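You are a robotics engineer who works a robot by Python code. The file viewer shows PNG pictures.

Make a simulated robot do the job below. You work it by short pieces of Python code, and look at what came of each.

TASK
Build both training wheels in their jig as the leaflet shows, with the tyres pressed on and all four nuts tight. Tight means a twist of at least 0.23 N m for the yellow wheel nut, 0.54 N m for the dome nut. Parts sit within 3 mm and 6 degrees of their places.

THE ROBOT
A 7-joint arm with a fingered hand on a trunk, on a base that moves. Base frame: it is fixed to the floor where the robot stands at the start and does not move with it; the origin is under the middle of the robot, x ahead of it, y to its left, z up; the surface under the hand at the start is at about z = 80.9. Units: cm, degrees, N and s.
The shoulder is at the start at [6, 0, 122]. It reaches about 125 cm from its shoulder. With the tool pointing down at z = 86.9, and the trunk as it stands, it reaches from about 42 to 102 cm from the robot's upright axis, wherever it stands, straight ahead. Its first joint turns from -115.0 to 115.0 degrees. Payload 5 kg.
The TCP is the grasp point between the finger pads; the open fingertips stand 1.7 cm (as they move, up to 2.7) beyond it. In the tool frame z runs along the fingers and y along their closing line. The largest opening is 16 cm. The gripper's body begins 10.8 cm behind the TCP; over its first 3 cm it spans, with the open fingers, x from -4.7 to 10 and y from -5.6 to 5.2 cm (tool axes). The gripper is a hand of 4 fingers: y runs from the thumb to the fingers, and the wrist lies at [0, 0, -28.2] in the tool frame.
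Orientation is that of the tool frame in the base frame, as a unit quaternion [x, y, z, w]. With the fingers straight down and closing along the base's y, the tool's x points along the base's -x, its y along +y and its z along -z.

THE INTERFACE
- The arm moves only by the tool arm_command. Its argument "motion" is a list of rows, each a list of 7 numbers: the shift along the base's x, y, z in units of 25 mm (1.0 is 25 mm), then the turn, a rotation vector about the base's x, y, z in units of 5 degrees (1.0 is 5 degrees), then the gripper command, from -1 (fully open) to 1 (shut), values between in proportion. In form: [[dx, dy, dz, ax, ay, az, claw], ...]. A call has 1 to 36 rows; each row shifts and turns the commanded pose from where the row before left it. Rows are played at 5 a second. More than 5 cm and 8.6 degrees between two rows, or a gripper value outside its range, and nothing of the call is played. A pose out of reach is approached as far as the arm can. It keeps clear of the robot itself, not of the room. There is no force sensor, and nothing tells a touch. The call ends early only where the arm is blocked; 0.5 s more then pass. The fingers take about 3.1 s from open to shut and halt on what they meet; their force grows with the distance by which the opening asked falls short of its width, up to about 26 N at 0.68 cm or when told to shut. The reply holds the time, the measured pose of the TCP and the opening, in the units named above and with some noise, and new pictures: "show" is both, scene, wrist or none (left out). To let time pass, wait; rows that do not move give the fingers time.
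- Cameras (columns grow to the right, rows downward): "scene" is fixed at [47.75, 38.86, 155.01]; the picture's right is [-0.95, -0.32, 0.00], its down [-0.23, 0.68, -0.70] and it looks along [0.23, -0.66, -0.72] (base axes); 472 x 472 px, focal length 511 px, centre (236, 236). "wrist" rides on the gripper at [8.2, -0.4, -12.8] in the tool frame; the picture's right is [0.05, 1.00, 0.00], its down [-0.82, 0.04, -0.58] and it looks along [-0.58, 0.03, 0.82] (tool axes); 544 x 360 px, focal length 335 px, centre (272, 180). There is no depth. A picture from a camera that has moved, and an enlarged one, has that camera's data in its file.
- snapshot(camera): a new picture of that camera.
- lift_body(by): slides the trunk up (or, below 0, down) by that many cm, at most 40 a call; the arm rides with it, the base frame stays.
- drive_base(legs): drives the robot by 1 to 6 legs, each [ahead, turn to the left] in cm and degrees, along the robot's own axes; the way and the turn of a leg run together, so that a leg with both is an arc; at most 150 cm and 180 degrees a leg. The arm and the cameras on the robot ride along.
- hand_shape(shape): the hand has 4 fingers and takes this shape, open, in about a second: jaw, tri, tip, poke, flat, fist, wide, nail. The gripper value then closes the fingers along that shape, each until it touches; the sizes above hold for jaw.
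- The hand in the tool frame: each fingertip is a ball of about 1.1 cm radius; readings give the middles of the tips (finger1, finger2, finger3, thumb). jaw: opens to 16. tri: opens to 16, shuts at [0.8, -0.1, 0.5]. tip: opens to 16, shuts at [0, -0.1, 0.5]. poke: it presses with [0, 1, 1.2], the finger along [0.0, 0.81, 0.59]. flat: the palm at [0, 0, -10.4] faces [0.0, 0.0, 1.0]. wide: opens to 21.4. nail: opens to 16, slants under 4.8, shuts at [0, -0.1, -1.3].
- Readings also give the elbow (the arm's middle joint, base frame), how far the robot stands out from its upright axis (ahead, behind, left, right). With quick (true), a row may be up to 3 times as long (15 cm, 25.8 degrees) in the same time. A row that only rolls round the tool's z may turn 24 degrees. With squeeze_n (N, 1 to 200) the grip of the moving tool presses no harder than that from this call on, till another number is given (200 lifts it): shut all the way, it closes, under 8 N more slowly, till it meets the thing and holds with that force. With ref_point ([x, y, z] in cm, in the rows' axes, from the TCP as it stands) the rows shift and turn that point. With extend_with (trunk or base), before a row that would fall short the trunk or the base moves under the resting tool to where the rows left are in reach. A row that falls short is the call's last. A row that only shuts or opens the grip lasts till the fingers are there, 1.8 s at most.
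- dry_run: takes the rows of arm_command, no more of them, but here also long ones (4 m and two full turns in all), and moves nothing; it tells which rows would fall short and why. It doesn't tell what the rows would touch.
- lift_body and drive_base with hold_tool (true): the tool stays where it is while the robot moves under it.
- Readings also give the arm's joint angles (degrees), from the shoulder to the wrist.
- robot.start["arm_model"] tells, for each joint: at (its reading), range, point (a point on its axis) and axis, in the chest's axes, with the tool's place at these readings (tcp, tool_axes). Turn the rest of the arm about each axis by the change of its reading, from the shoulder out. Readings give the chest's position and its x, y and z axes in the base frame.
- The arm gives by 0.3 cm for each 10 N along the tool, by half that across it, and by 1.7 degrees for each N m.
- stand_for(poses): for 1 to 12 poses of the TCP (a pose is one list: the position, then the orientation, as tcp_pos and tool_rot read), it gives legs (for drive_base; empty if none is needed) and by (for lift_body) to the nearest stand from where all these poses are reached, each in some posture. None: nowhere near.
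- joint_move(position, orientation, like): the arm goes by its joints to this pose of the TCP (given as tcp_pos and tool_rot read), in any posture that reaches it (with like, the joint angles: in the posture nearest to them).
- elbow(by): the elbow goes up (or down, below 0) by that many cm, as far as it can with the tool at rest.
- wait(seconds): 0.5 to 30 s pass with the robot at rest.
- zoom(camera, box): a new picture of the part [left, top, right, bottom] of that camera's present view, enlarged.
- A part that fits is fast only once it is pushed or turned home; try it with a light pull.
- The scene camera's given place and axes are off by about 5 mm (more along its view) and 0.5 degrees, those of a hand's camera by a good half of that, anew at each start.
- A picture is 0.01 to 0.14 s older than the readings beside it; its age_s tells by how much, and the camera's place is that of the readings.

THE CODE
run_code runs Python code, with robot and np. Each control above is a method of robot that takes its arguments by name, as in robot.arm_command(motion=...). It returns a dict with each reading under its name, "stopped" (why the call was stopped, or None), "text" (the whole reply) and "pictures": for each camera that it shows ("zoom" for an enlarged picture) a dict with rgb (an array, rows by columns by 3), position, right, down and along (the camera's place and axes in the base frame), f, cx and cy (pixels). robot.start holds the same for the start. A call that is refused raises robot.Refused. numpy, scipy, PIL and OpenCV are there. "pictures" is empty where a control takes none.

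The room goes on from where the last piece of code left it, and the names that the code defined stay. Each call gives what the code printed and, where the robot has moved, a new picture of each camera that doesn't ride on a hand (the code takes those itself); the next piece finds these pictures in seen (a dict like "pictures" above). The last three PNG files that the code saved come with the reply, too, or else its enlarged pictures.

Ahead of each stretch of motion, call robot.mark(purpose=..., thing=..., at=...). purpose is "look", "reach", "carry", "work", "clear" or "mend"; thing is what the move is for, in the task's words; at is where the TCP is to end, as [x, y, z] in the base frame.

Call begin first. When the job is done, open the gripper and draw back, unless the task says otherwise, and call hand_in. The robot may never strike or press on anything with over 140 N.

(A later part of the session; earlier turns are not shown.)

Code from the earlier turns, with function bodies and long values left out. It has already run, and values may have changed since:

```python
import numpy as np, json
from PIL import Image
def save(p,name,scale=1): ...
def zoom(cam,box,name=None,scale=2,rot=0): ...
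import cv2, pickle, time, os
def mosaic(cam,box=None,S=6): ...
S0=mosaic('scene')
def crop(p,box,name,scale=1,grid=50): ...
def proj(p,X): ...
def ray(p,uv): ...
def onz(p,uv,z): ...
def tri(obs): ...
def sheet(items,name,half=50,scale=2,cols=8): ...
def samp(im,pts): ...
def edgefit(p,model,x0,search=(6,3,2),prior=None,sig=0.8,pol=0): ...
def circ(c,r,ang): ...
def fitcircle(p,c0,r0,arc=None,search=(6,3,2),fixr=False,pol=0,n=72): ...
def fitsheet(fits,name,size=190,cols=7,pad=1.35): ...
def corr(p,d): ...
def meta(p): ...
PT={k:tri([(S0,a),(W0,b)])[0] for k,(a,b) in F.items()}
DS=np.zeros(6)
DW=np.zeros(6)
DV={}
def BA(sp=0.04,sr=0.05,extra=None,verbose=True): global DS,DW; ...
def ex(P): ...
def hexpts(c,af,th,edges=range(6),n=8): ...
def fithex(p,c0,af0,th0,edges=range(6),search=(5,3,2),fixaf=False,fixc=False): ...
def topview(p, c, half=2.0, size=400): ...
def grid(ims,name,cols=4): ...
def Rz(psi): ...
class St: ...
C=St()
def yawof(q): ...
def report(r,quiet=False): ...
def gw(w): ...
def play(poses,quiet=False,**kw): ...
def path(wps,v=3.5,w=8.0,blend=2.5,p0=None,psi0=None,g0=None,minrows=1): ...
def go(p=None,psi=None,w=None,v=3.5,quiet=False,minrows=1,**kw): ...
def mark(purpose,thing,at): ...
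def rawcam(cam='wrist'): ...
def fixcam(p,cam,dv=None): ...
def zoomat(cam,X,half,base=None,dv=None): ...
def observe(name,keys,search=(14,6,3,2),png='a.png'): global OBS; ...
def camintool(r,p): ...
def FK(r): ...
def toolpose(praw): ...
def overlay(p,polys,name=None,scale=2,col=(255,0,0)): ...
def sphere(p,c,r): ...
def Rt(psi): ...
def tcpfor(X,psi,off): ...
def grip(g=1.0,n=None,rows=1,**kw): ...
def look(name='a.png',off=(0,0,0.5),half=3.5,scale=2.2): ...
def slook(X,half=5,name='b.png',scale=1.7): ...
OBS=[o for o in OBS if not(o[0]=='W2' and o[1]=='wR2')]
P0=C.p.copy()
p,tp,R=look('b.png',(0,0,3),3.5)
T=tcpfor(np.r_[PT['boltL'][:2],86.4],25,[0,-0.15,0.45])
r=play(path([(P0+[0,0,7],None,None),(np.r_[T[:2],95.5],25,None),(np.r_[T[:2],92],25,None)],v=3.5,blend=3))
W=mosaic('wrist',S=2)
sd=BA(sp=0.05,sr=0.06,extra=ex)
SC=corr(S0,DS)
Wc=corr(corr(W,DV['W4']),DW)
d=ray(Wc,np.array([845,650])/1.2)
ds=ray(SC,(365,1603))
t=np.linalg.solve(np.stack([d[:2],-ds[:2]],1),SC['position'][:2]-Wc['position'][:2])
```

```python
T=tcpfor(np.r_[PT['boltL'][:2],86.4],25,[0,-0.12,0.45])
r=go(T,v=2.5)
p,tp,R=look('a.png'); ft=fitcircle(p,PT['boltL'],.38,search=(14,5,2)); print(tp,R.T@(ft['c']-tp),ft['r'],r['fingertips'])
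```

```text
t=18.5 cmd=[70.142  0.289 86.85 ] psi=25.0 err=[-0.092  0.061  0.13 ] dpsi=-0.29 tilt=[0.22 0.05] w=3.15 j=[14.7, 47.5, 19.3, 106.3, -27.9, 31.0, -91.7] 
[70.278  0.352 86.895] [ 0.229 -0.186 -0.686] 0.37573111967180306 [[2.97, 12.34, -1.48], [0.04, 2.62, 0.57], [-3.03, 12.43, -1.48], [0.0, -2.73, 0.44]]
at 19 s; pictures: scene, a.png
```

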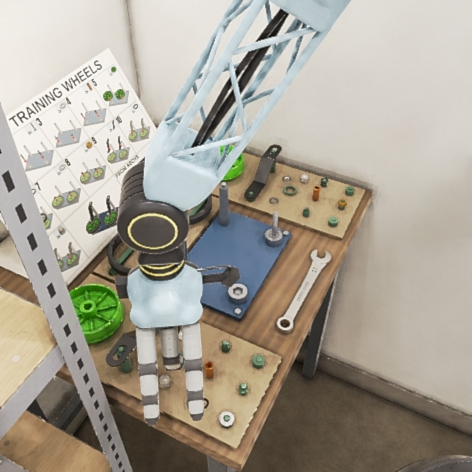

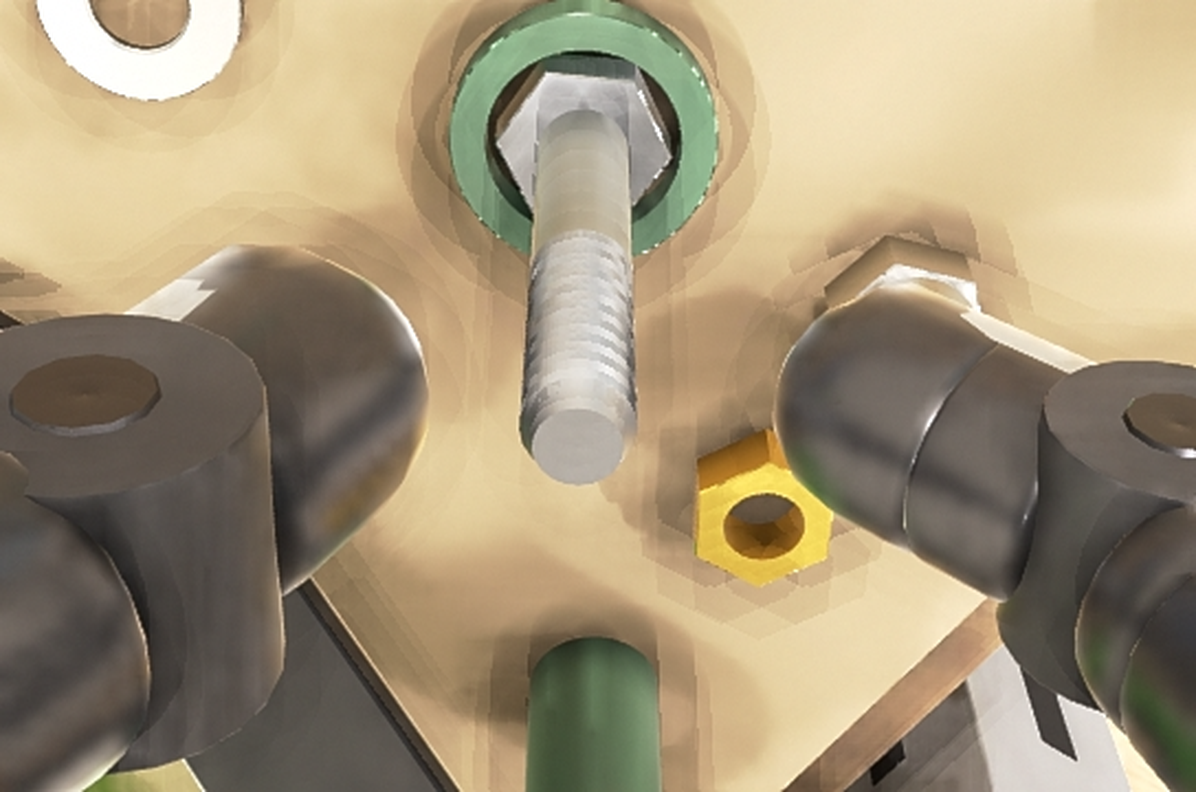

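```python
T=C.p+Rt(25)@np.array([0.19,-0.06,0])
r=play([(T,25,gw(2.2)),(T,25,1.0),(T,25,1.0)],squeeze_n=12); print(r['fingertips'])
p,tp,R=look('b.png')
assert 0.4<r['width']<1.1
mark('carry','left bolt into its jig socket',np.r_[PT['sockL'][:2],88.3])
P0=C.p.copy(); P1=tcpfor(np.r_[PT['sockL'][:2],0],25,[0,-0.2,0]); P1[2]=P0[2]
r=play(path([(P0+[0,0,4],None,None),(P1+[0,0,4],None,None),(P1+[0,0,2.6],None,None)],v=2.5,blend=2))
def boltcheck(sock,psi):
    p,tp,R=look('a.png',(0,0,3),3.5)
    fs_=fitcircle(p,PT[sock],1.7,search=(12,4,2)); print('sock',fs_['c'],fs_['r'],fs_['rms'])
    zb=PT['boltR'][2]+2.6
    ft=fitcircle(p,np.r_[(tp+R@[0,-.12,0])[:2],zb],.38,search=(20,6,2)); print('top',ft['c'],ft['r'])
    return p,fs_,ft,zb
p,fs_,ft,zb=boltcheck('sockL',25)
```

```text
t=20.7 cmd=[69.995  0.154 86.85 ] psi=25.0 err=[-0.005  0.076  0.15 ] dpsi=-0.29 tilt=[0.22 0.05] w=0.51 j=[14.8, 47.4, 19.3, 106.6, -28.0, 30.8, -91.7] 
[[2.98, 10.82, -0.11], [-0.01, 1.06, 0.62], [-2.95, 10.76, -0.14], [0.0, -1.58, 0.39]]
t=23.3 cmd=[ 64.864 -15.191  89.45 ] psi=25.0 err=[-0.054  0.031 -0.02 ] dpsi=-0.04 tilt=[-0.22 -0.05] w=0.5 j=[30.1, 42.7, 19.8, 112.1, -27.8, 29.7, -105.6] 
sock [ 64.919 -15.601  83.013] 1.7148187394239736 0.06377533158816327
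top [ 64.962 -15.246  90.182] 0.38461922364202566
at 23 s; pictures: scene, b.png, a.png
```

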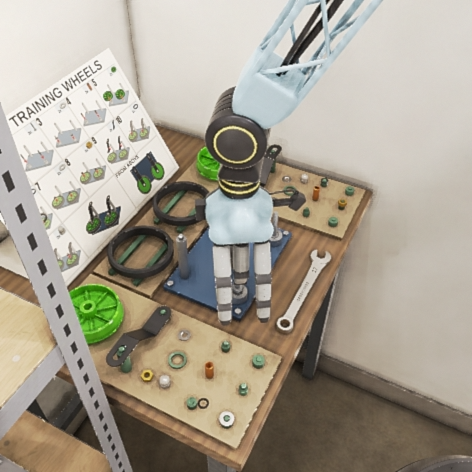

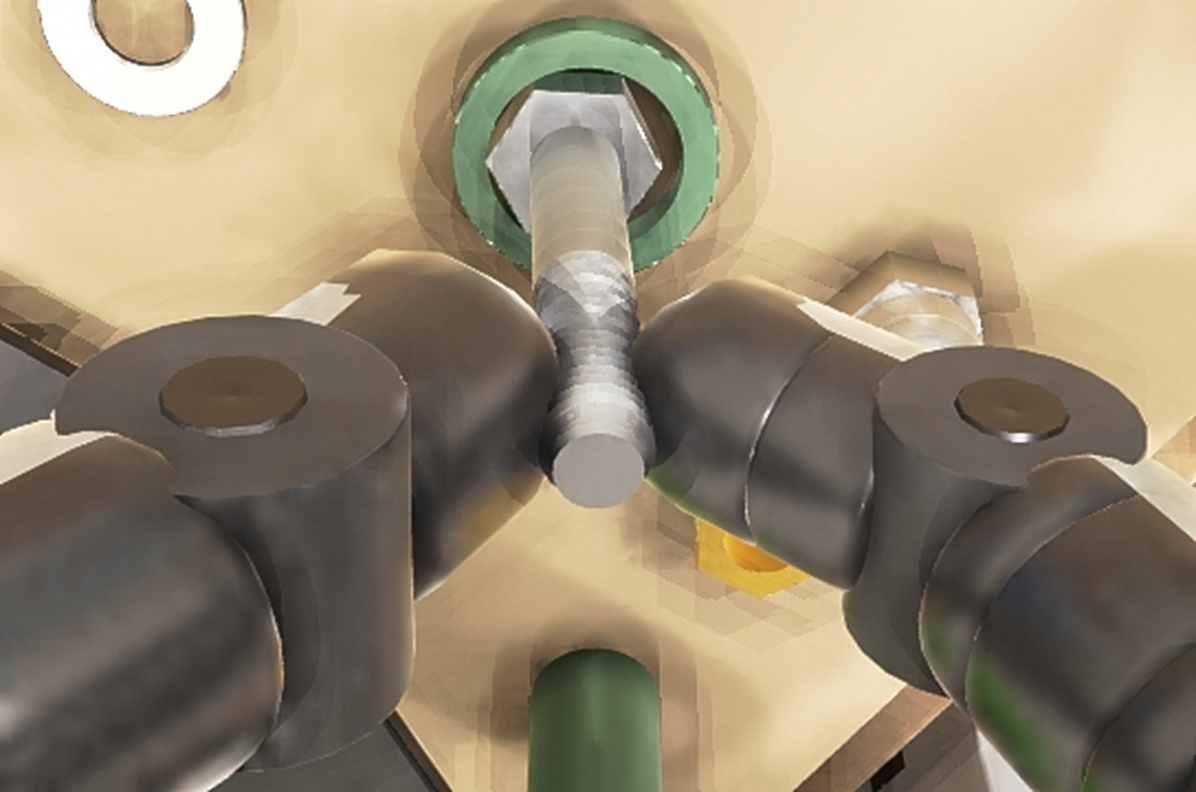

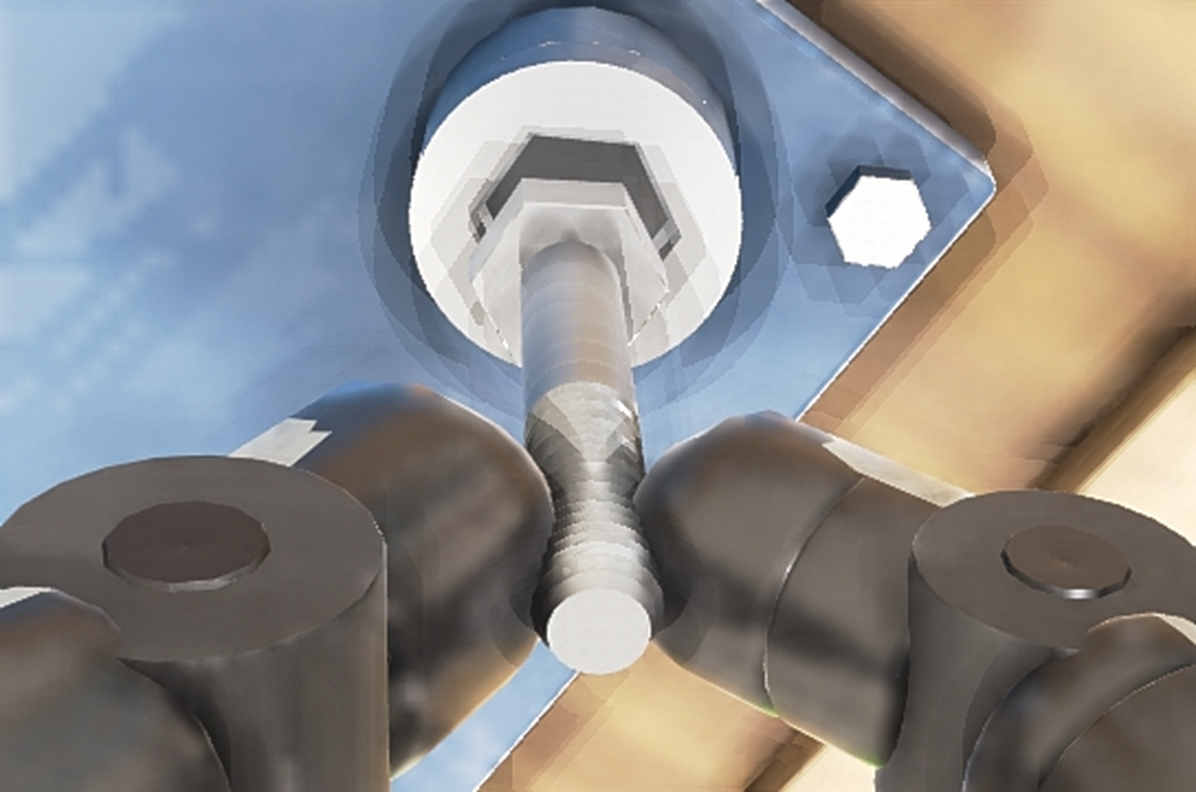

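```python
c0=onz(p,np.array([570,282])/2.2,zb-6.0)
fh=fithex(p,c0,1.7,22,edges=[1,2,3,4,5],search=(4,3,2)); print('head',fh['c'],fh['af'],fh['th'],fh['rms'])
fitsheet([('s',fs_),('t',ft),('h',fh)],'a.png',400)
```

```text
head [ 65.08  -15.496  84.182] 1.8076496115378171 24.314815471601033 0.24061079354460987
at 23 s; pictures: a.png
```

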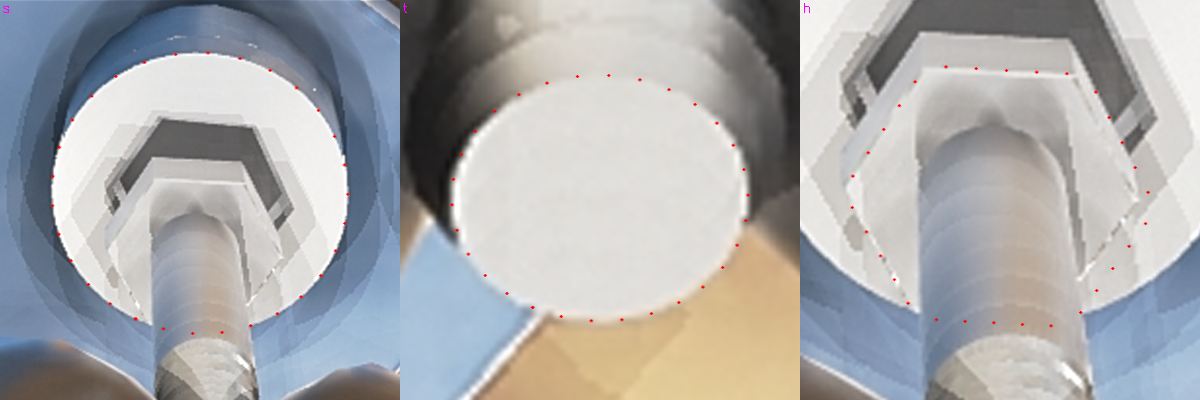

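```python
V=np.array([onz(p,np.array(u)/2.2,zb-6) for u in [(478,285),(525,203),(628,207),(668,292)]])
ch=(V[0]+V[3])/2; print(ch,np.linalg.norm(V[0]-V[3]),np.degrees(np.arctan2(*(V[3]-V[0])[1::-1])),np.degrees(np.arctan2(*(V[2]-V[1])[1::-1])))
fh=fithex(p,ch,1.7,23,edges=[1,2,3,4,5],search=(2,1.5),fixaf=True); print('head',fh['c'],fh['af'],fh['th'],fh['rms'])
hb=fh['c']+(fh['c']-ft['c'])*0.1; d=fs_['c']-hb; d[2]=0; back=(fh['c']-ft['c'])*0.7; back[2]=0; print(d,back)
P0=C.p+d; a=25-1.5
r=play([(P0+[0,0,-.15],a,1),(P0+[0,0,-.3],a,1),(P0+[0,0,-.55],a,1),(P0+[0,0,-.8],a,1),(P0+back*.4+[0,0,-1.05],a,1),(P0+back+[0,0,-1.3],a,1)])
p,tp,R=look('a.png',(0,0,3),3.5); print(tp,r['fingertips'])
```

```text
[ 65.068 -15.536  84.182] 1.8760347338875898 115.43116462952159 115.37048041834868
head [ 65.035 -15.539  84.182] 1.7006763929591742 24.0564588655866 0.2460886725280261
[-0.124 -0.033  0.   ] [ 0.051 -0.205  0.   ]
t=25.0 cmd=[ 64.791 -15.43   88.15 ] psi=23.5 err=[0.049 0.03  0.43 ] dpsi=0.04 tilt=[-0.2  -0.16] w=0.57 j=[29.7, 43.6, 18.9, 111.9, -27.9, 28.7, -104.5] 
[ 64.966 -15.373  88.684] [[2.97, 9.55, 0.4], [-0.01, 1.06, 0.62], [-3.01, 9.58, 0.47], [0.02, -1.5, 0.43]]
at 25 s; pictures: scene, a.png
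```

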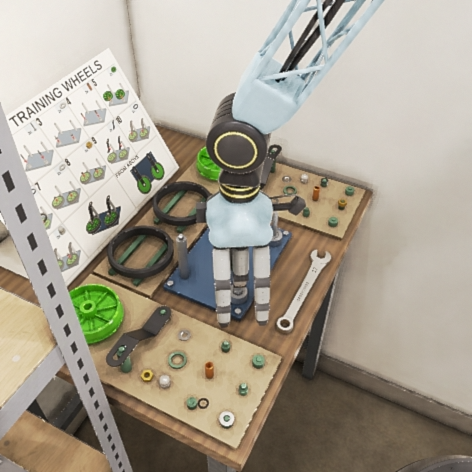

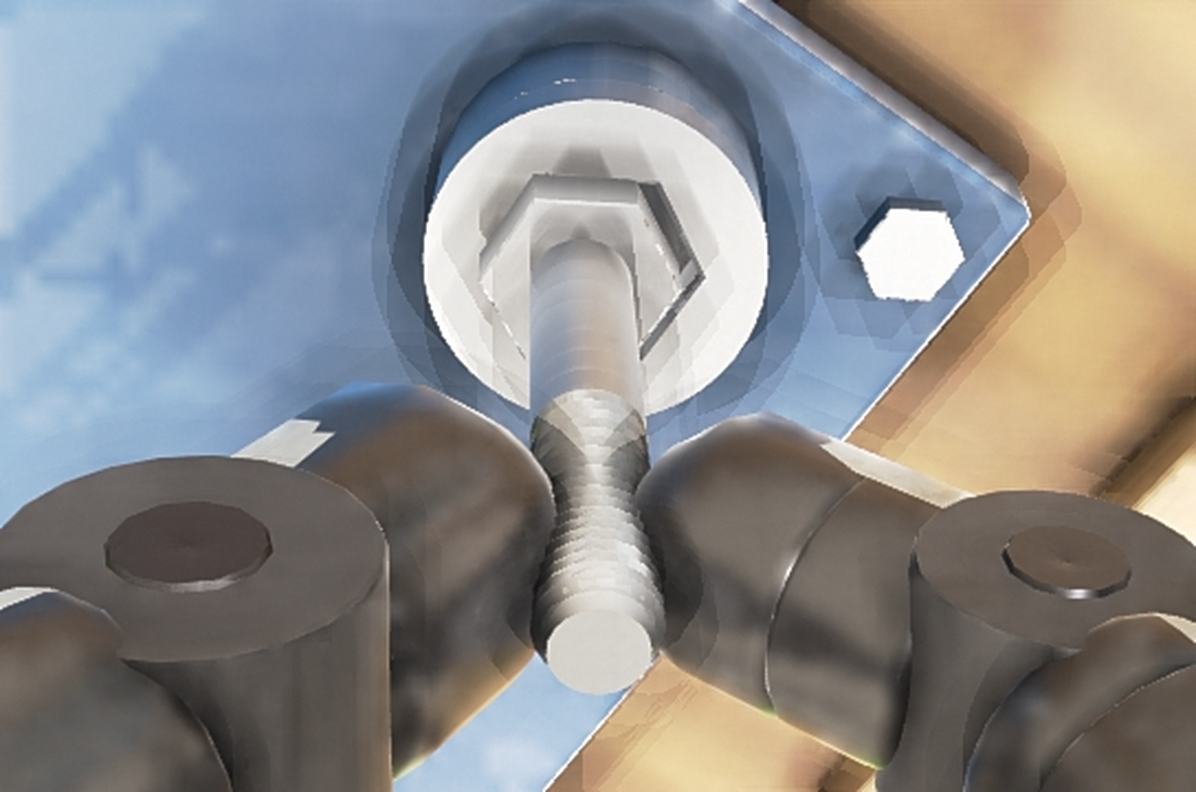

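```python
mark('mend','left bolt into its jig socket',np.r_[PT['sockL'][:2],88.1])
P0=C.p+Rt(a)@np.array([0,0.17,0])
r=play([(C.p+[0,0,.6],a,1),(P0+[0,0,.7],a,1)])
p,tp,R=look('a.png',(0,0,3),3.0)
fs_=fitcircle(p,PT['sockL'],1.7,search=(16,4,2)); print('sock',fs_['c'],fs_['r'],fs_['rms'],tp)
```

```text
t=25.8 cmd=[ 64.723 -15.274  88.85 ] psi=23.5 err=[-0.123  0.024  0.11 ] dpsi=0.04 tilt=[-0.22 -0.05] w=0.5 j=[29.8, 43.1, 19.1, 112.2, -27.8, 29.0, -104.5] 
sock [ 64.912 -15.458  83.013] 1.7083556092572394 0.020369628174081937 [ 64.823 -15.294  88.929]
at 26 s; pictures: scene, a.png
```

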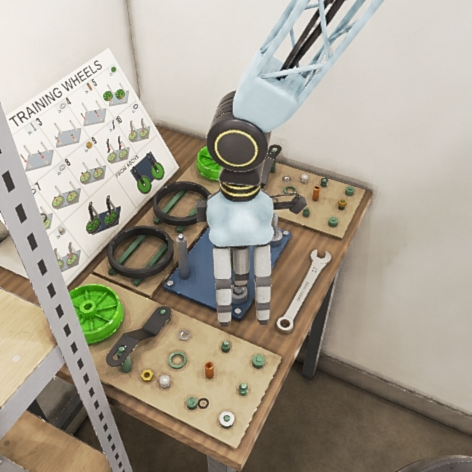

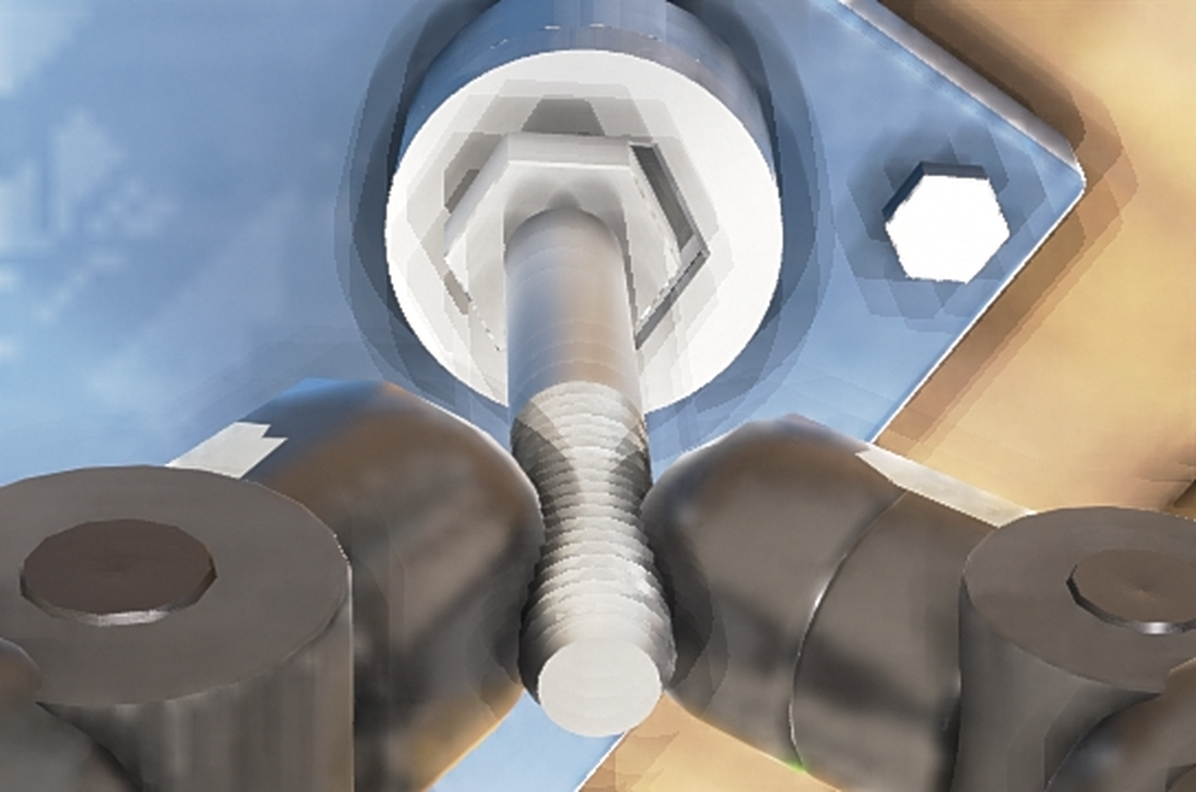

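```python
for z in (83.7,83.85,84.0):
    V=np.array([onz(p,np.array(u)/2.2,z) for u in [(449,254),(506,164),(628,168),(683,264)]]); ch=(V[0]+V[3])/2
    print(z,Rt(a).T@(fs_['c']-ch),np.linalg.norm(V[0]-V[3]))
P0=C.p+Rt(a)@np.array([-0.0,0.19,0])
r=play([(P0,a,1)])
p,tp,R=look('a.png',(0,0,3),3.0)
fs_=fitcircle(p,PT['sockL'],1.7,search=(16,4,2)); print('sock',fs_['c'],fs_['r'],fs_['rms'],tp)
```

```text
83.7 [-0.168  0.15   0.687] 1.947147807003416
83.85 [-0.234  0.149  0.837] 1.9309025180679311
84.0 [-0.301  0.149  0.987] 1.9146572291324402
t=26.3 cmd=[ 64.648 -15.1    88.85 ] psi=23.5 err=[-0.058 -0.06  -0.03 ] dpsi=0.04 tilt=[-0.22 -0.05] w=0.5 j=[29.6, 43.1, 19.1, 112.4, -27.8, 28.8, -104.2] 
sock [ 64.951 -15.397  83.013] 1.7019862934944652 0.037089310278327514 [ 64.826 -15.067  88.826]
at 26 s; pictures: scene, a.png
```

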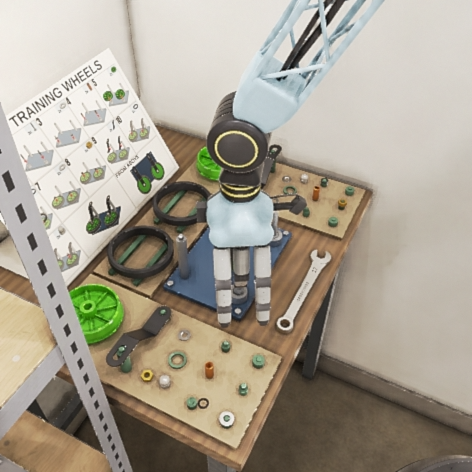

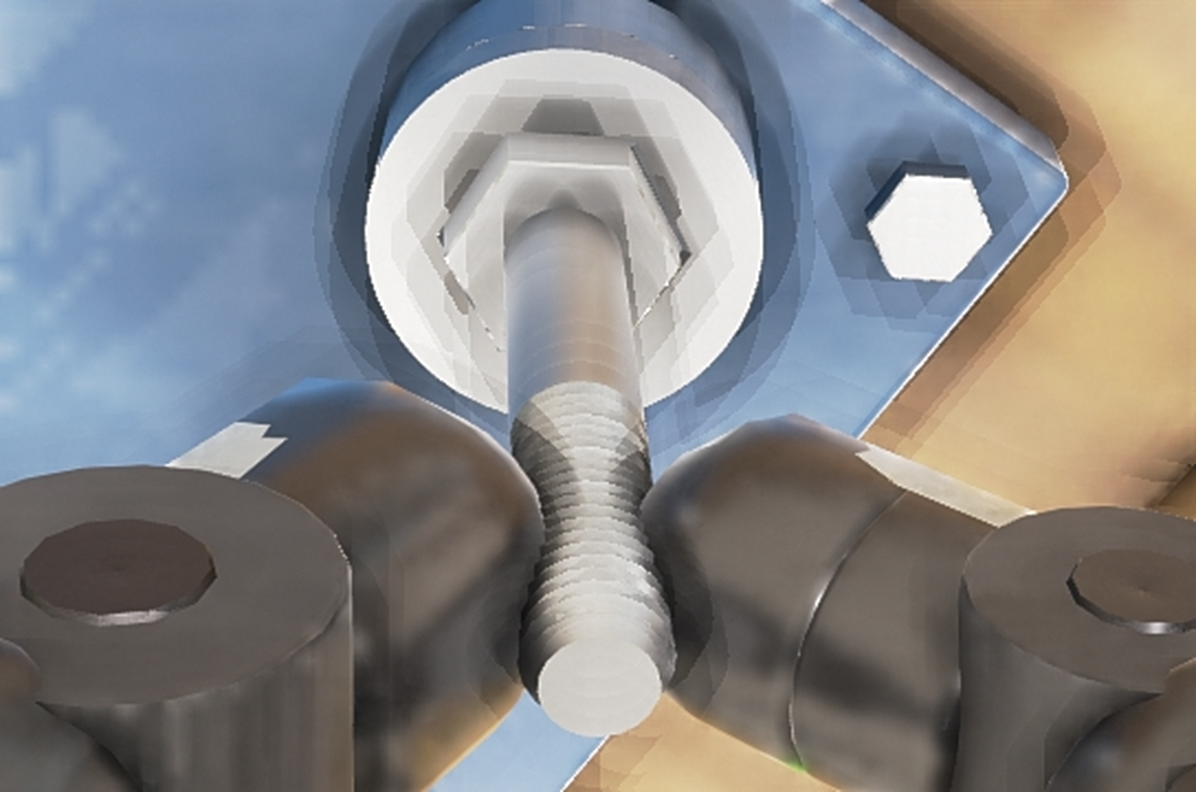

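```python
ps=slook(PT['sockL']+[0,0,1],2.5,'b.png',2)
```

```text
at 26 s; pictures: b.png
```

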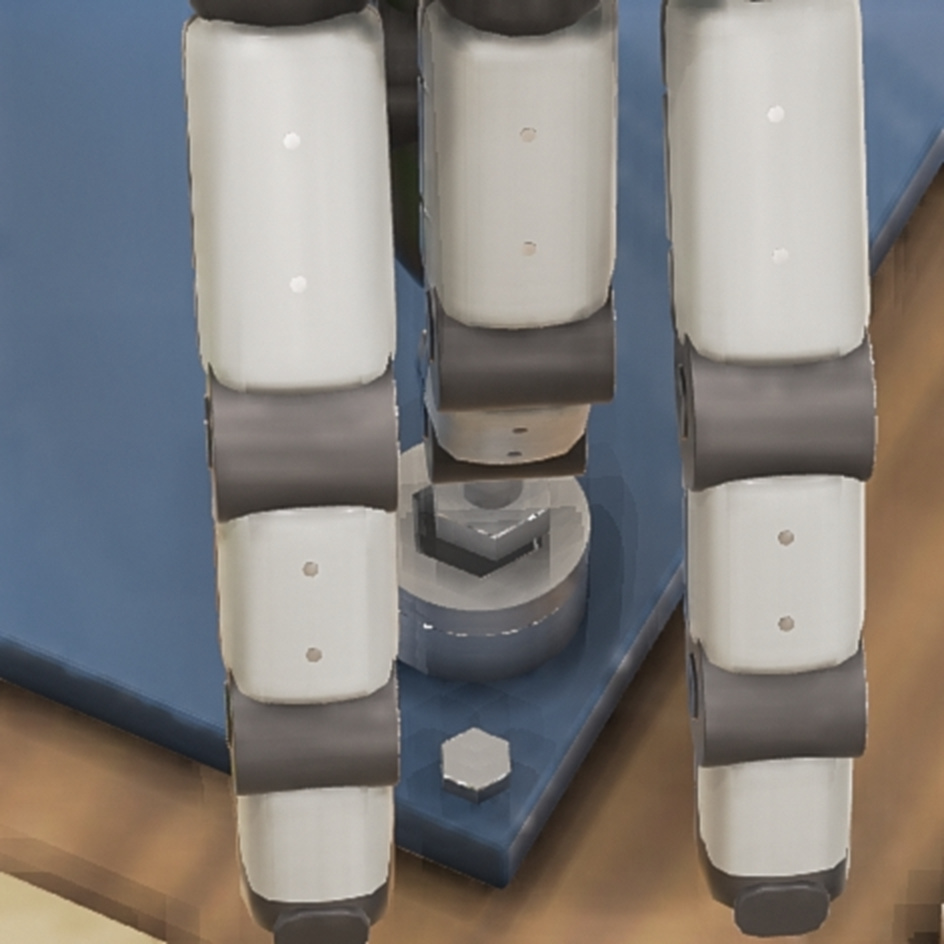

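```python
P0=C.p+Rt(a)@np.array([-0.19,0,0]); back=Rt(a)@np.array([0.08,-0.2,0])
r=play([(P0,a,1),(P0,a,1),(P0+[0,0,-.2],a,1),(P0+[0,0,-.45],a,1),(P0+[0,0,-.7],a,1),(P0+back*.5+[0,0,-.85],a,1)])
p,tp,R=look('a.png',(0,0,3),3.0); ps=slook(PT['sockL']+[0,0,1],2.5,'b.png',1.5)
```

```text
t=27.8 cmd=[ 64.825 -15.131  88.   ] psi=23.5 err=[ 0.035 -0.029  0.11 ] dpsi=0.04 tilt=[-0.22 -0.05] w=0.5 j=[29.3, 44.0, 18.7, 112.0, -28.2, 28.3, -104.0]
at 28 s; pictures: scene, a.png, b.png
```

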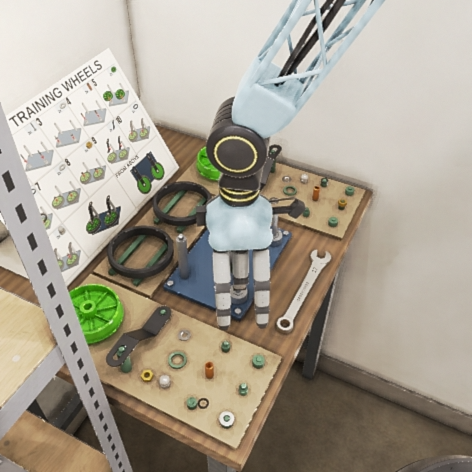

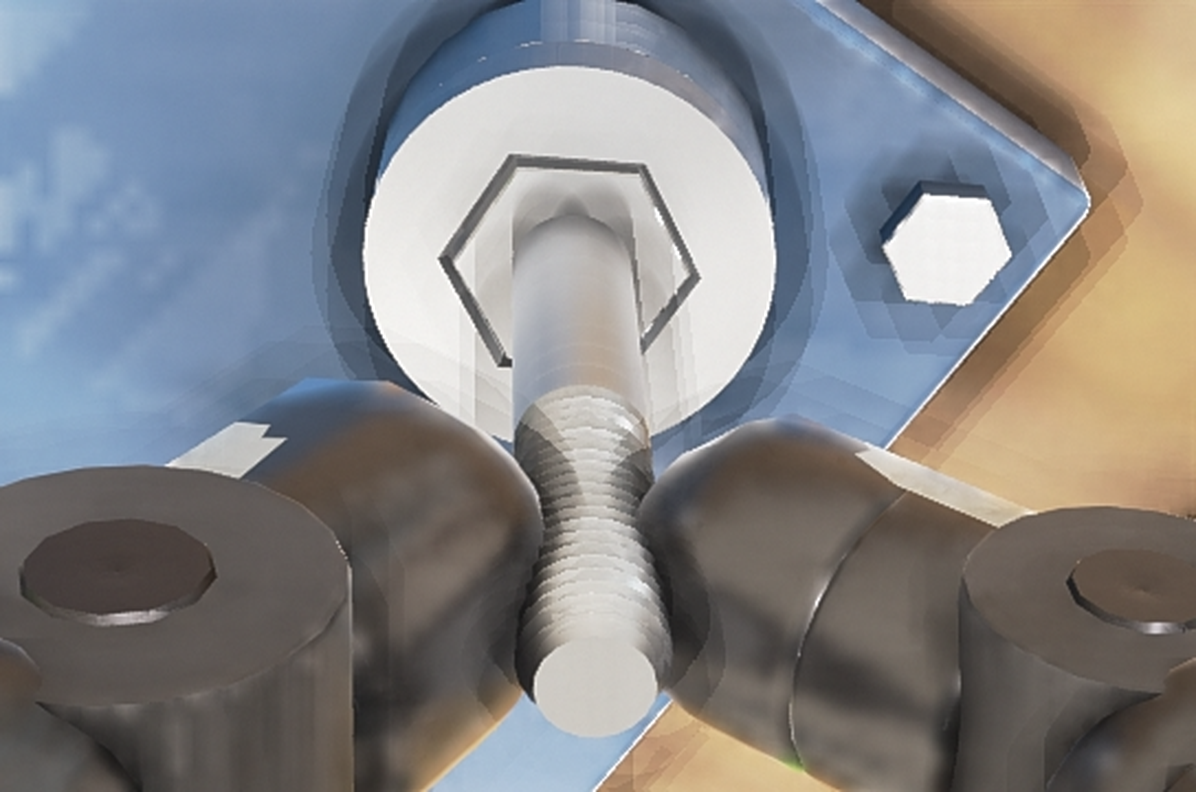

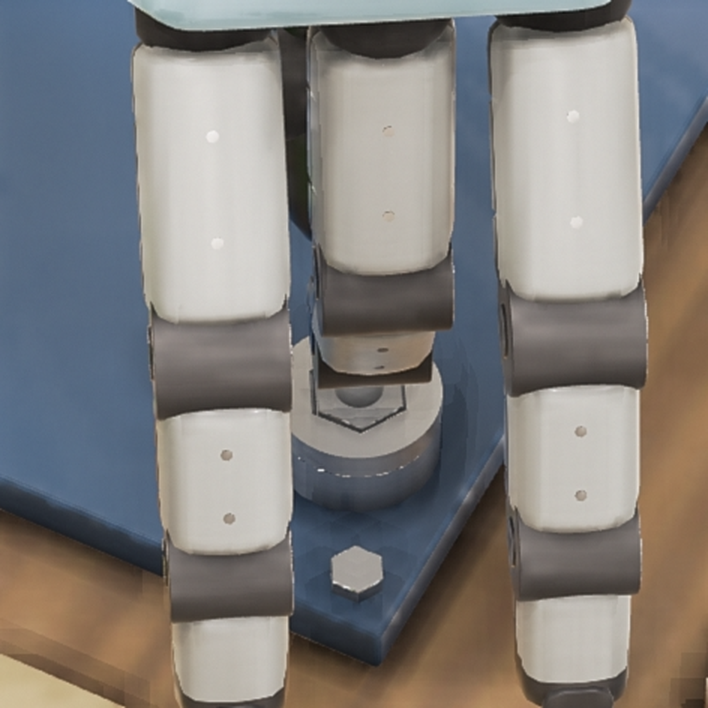

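```python
P0=C.p.copy()
r=play([(P0+back*.4+[0,0,-.15],a,1),(P0+back*.5+[0,0,-.2],a,1)])
mark('clear','left bolt',P0+[0,0,7])
r=play([(C.p.copy(),a,gw(3.0))])
r=go(np.r_[66.5,-12,96],a,v=3)
mark('reach','flat washer for the left axle',np.r_[PT['wL1'][:2],82])
r=robot.hand_shape(shape='nail'); C.g=-1; report(r); print(r['fingertips'])
r=go(np.r_[PT['wL1'][:2],94],a,3.3,minrows=10); print(r['fingertips'])
p,tp,R=look('a.png',(0,0,0),5)
```

```text
t=28.5 cmd=[ 64.828 -15.239  87.8  ] psi=23.5 err=[-0.128 -0.081  0.35 ] dpsi=0.04 tilt=[-0.2  -0.16] w=0.5 j=[29.4, 44.1, 18.7, 112.0, -28.2, 28.3, -104.1] 
t=30.2 cmd=[ 64.828 -15.239  87.8  ] psi=23.5 err=[0.032 0.089 0.09 ] dpsi=0.04 tilt=[-0.22 -0.05] w=2.97 j=[29.3, 44.2, 18.5, 112.0, -28.3, 28.2, -104.0] 
t=31.7 cmd=[ 66.5 -12.   96. ] psi=23.5 err=[-0.04 -0.01 -0.03] dpsi=0.04 tilt=[-0.22 -0.05] w=2.97 j=[29.4, 37.6, 23.2, 111.0, -24.3, 36.0, -104.2] 
t=32.6 cmd=[ 66.5 -12.   96. ] psi=23.5 err=[-0.03  0.   -0.03] dpsi=0.04 tilt=[-0.22 -0.05] w=15.97 j=[29.4, 37.6, 23.2, 111.0, -24.3, 36.1, -104.2] 
[[2.99, 12.48, -1.49], [0.01, 8.91, 0.71], [-2.9, 12.38, -1.48], [0.04, -8.97, 0.53]]
t=35.1 cmd=[71.083 -4.759 94.   ] psi=23.5 err=[ 0.057 -0.061  0.09 ] dpsi=0.04 tilt=[-0.22 -0.05] w=4.86 j=[21.0, 41.9, 22.3, 105.3, -24.9, 37.5, -97.5] 
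[[3.02, 12.43, -1.54], [0.05, 2.84, -1.17], [-3.0, 12.24, -1.24], [0.01, -4.02, -0.73]]
at 35 s; pictures: scene, a.png
```

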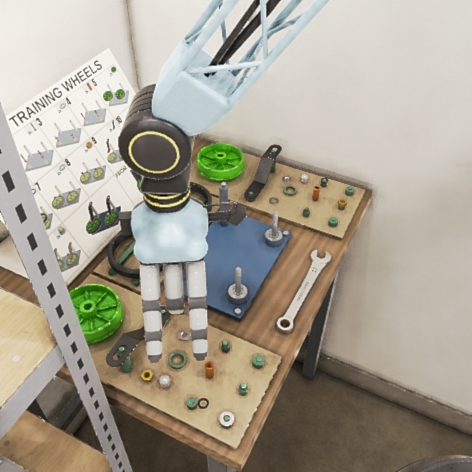

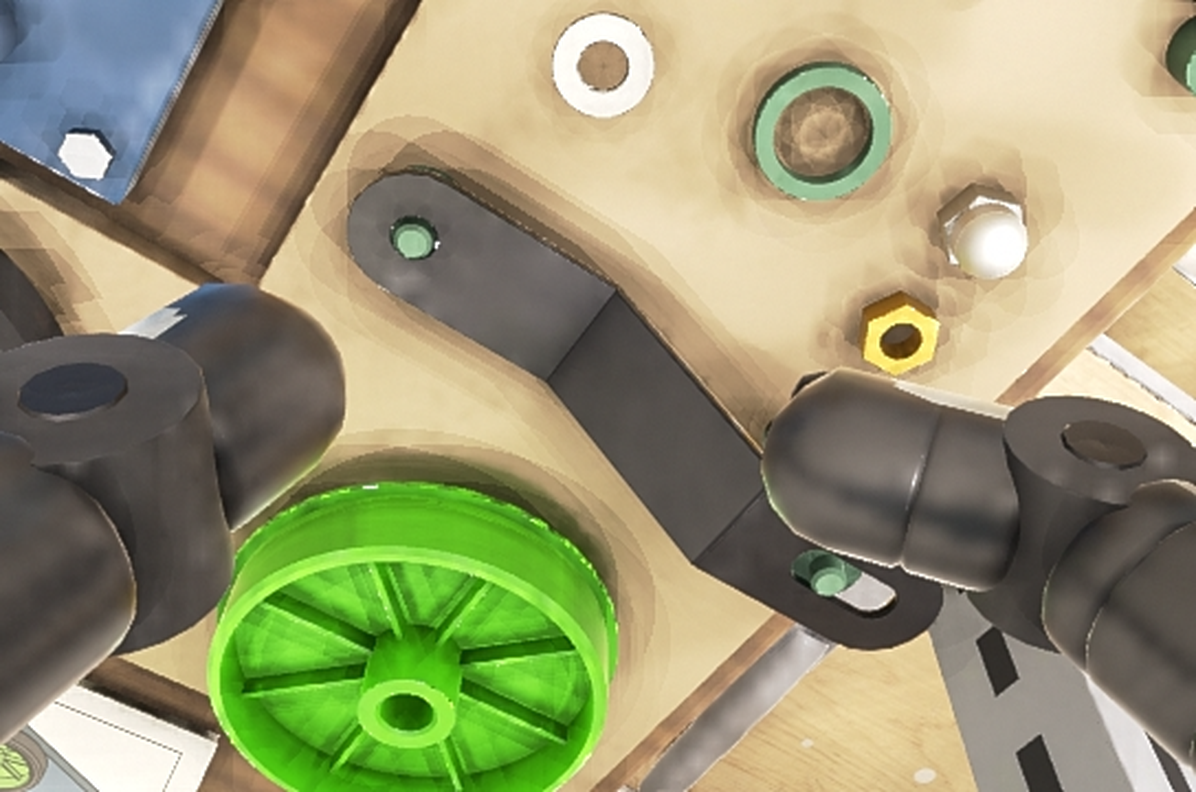

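```python
p,tp,R=look('a.png',(0,0,-1),5)
base=rawcam(); Wm=mosaic('wrist',S=2); save(Wm,'b.png',1.2)
SC=corr(S0,DS)
def mapview(p,z,x0,x1,y0,y1,s=18):
    xs=np.arange(x1,x0,-1/s); ys=np.arange(y1,y0,-1/s); X,Y=np.meshgrid(xs,ys,indexing='ij')
    uv=proj(p,np.stack([X.ravel(),Y.ravel(),np.full(X.size,z)],1)).reshape(len(xs),len(ys),2)
    im=cv2.remap(p['rgb'],(uv[...,0]-.5).astype(np.float32),(uv[...,1]-.5).astype(np.float32),cv2.INTER_AREA)
    for x in range(int(np.ceil(x0/5)*5),int(x1)+1,5):
        Y=int((x1-x)*s); cv2.line(im,(0,Y),(im.shape[1],Y),(255,255,255),1); cv2.putText(im,str(x),(2,Y-2),0,.45,(255,0,0),1)
    for y in range(int(np.ceil(y0/5)*5),int(y1)+1,5):
        X=int((y1-y)*s); cv2.line(im,(X,0),(X,im.shape[0]),(255,255,255),1); cv2.putText(im,str(y),(X+2,12),0,.45,(255,0,0),1)
    return im
Image.fromarray(mapview(SC,81.0,42,97,-62,18)).save('c.png')
```

```text
at 36 s; pictures: a.png, b.png, c.png
```

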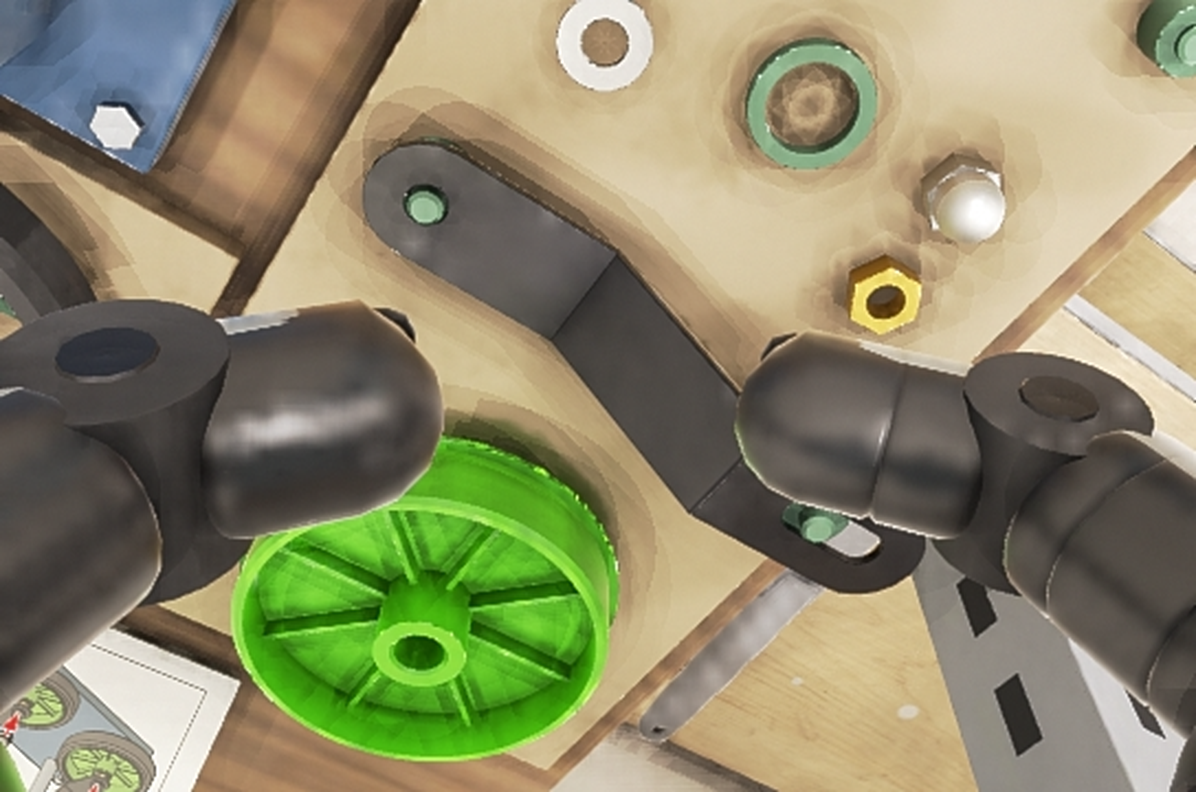

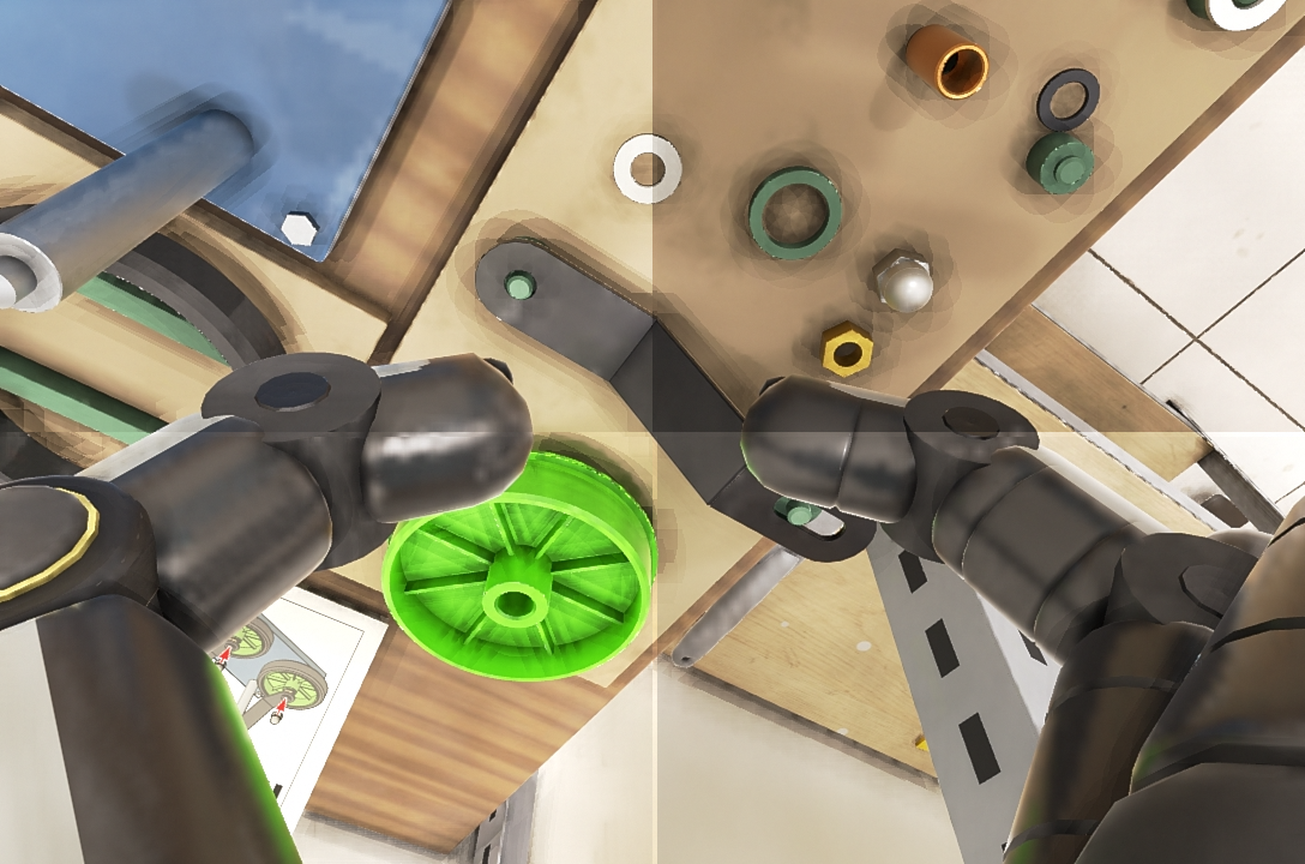

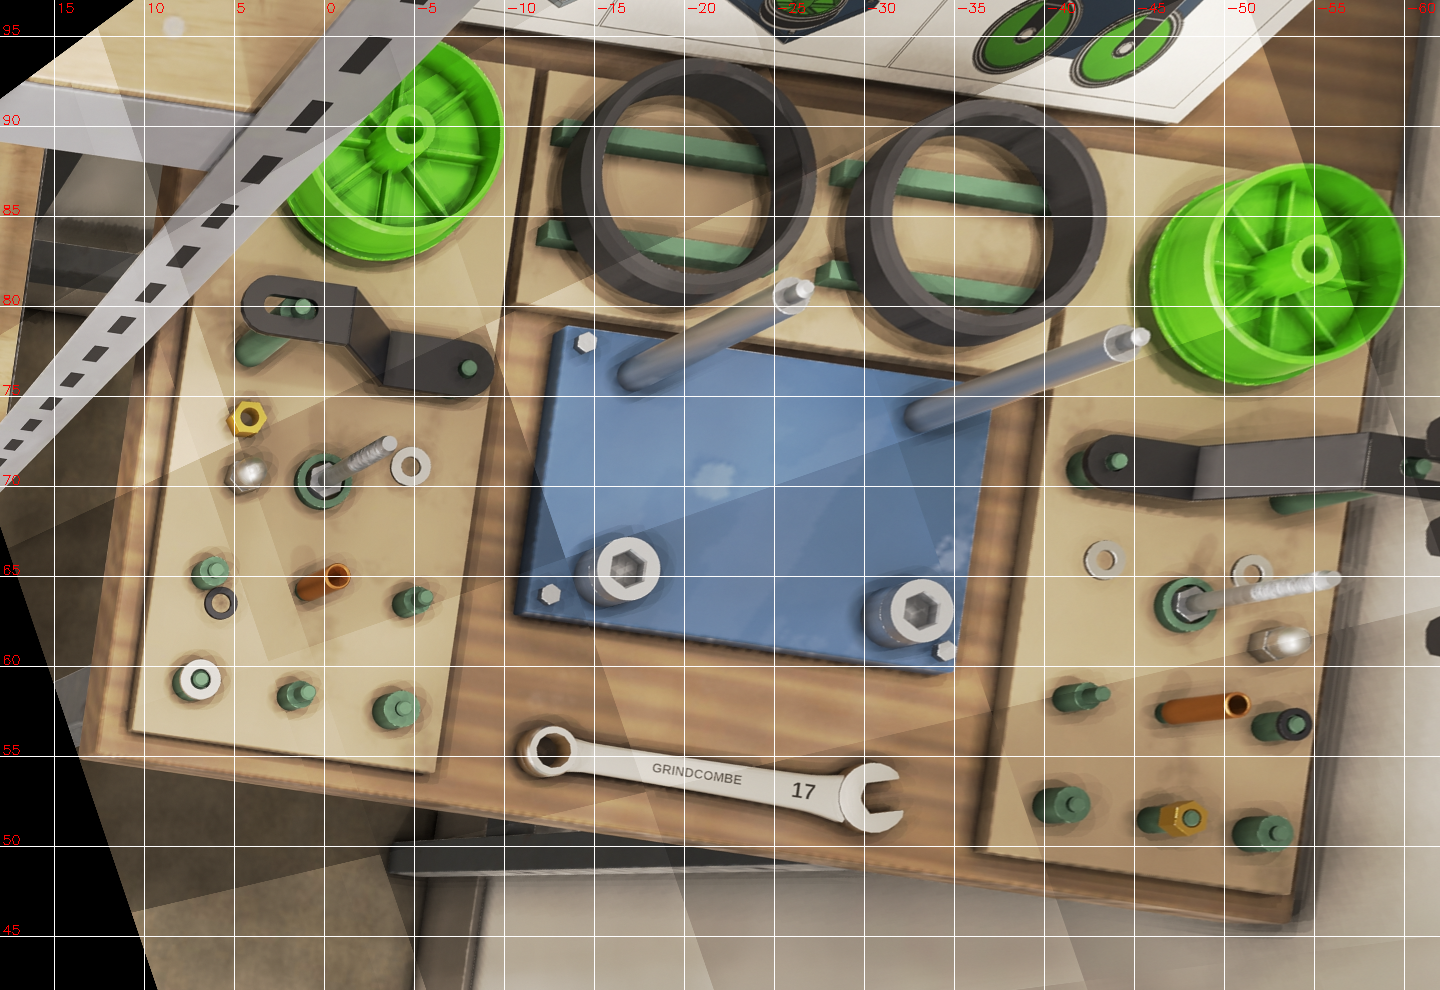

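```python
def ontool(p,uv,tp,R,axis,val):
    o=R.T@(p['position']-tp); d=R.T@ray(p,uv); return o+d*(val-o[axis])/d[axis]
Wc=corr(Wm,DW)
for nm,uv,x in [('thumb DIP',(292,392),1.3),('finger DIP',(972,422),1.1),('thumb PIP',(10,540),1.5),('finger PIP',(1225,595),1.2)]:
    print(nm,ontool(Wc,np.array(uv)/1.2,tp,R,0,x))
p1=zoomat('wrist',tp+R@np.array([0,-2.6,-0.8]),1); p2=zoomat('wrist',tp+R@np.array([0,2.6,-0.8]),1)
grid([cv2.resize(q['rgb'],None,fx=1.5,fy=1.5,interpolation=cv2.INTER_CUBIC) for q in (p1,p2)],'a.png')
ff=observe('W5',['wL1','kL','brLlo','scrL2','whL'],search=(24,8,3,2),png='b.png')
slook(tp,8,'c.png');
```

```text
thumb DIP [ 1.3   -5.402 -2.439]
finger DIP [ 1.1    5.176 -2.221]
thumb PIP [ 1.5   -7.229 -6.011]
finger PIP [ 1.2    7.028 -5.945]
wL1 [-0.051 -0.096] 1.096 0.24
kL [-0.06  -0.046] 0.938 0.45
brLlo [-0.03  -0.108] 0.422 0.03
scrL2 [-0.034 -0.132] 0.513 0.72
whL [ 0.007 -0.103] 1.307 0.03
at 36 s; pictures: a.png, b.png, c.png
```

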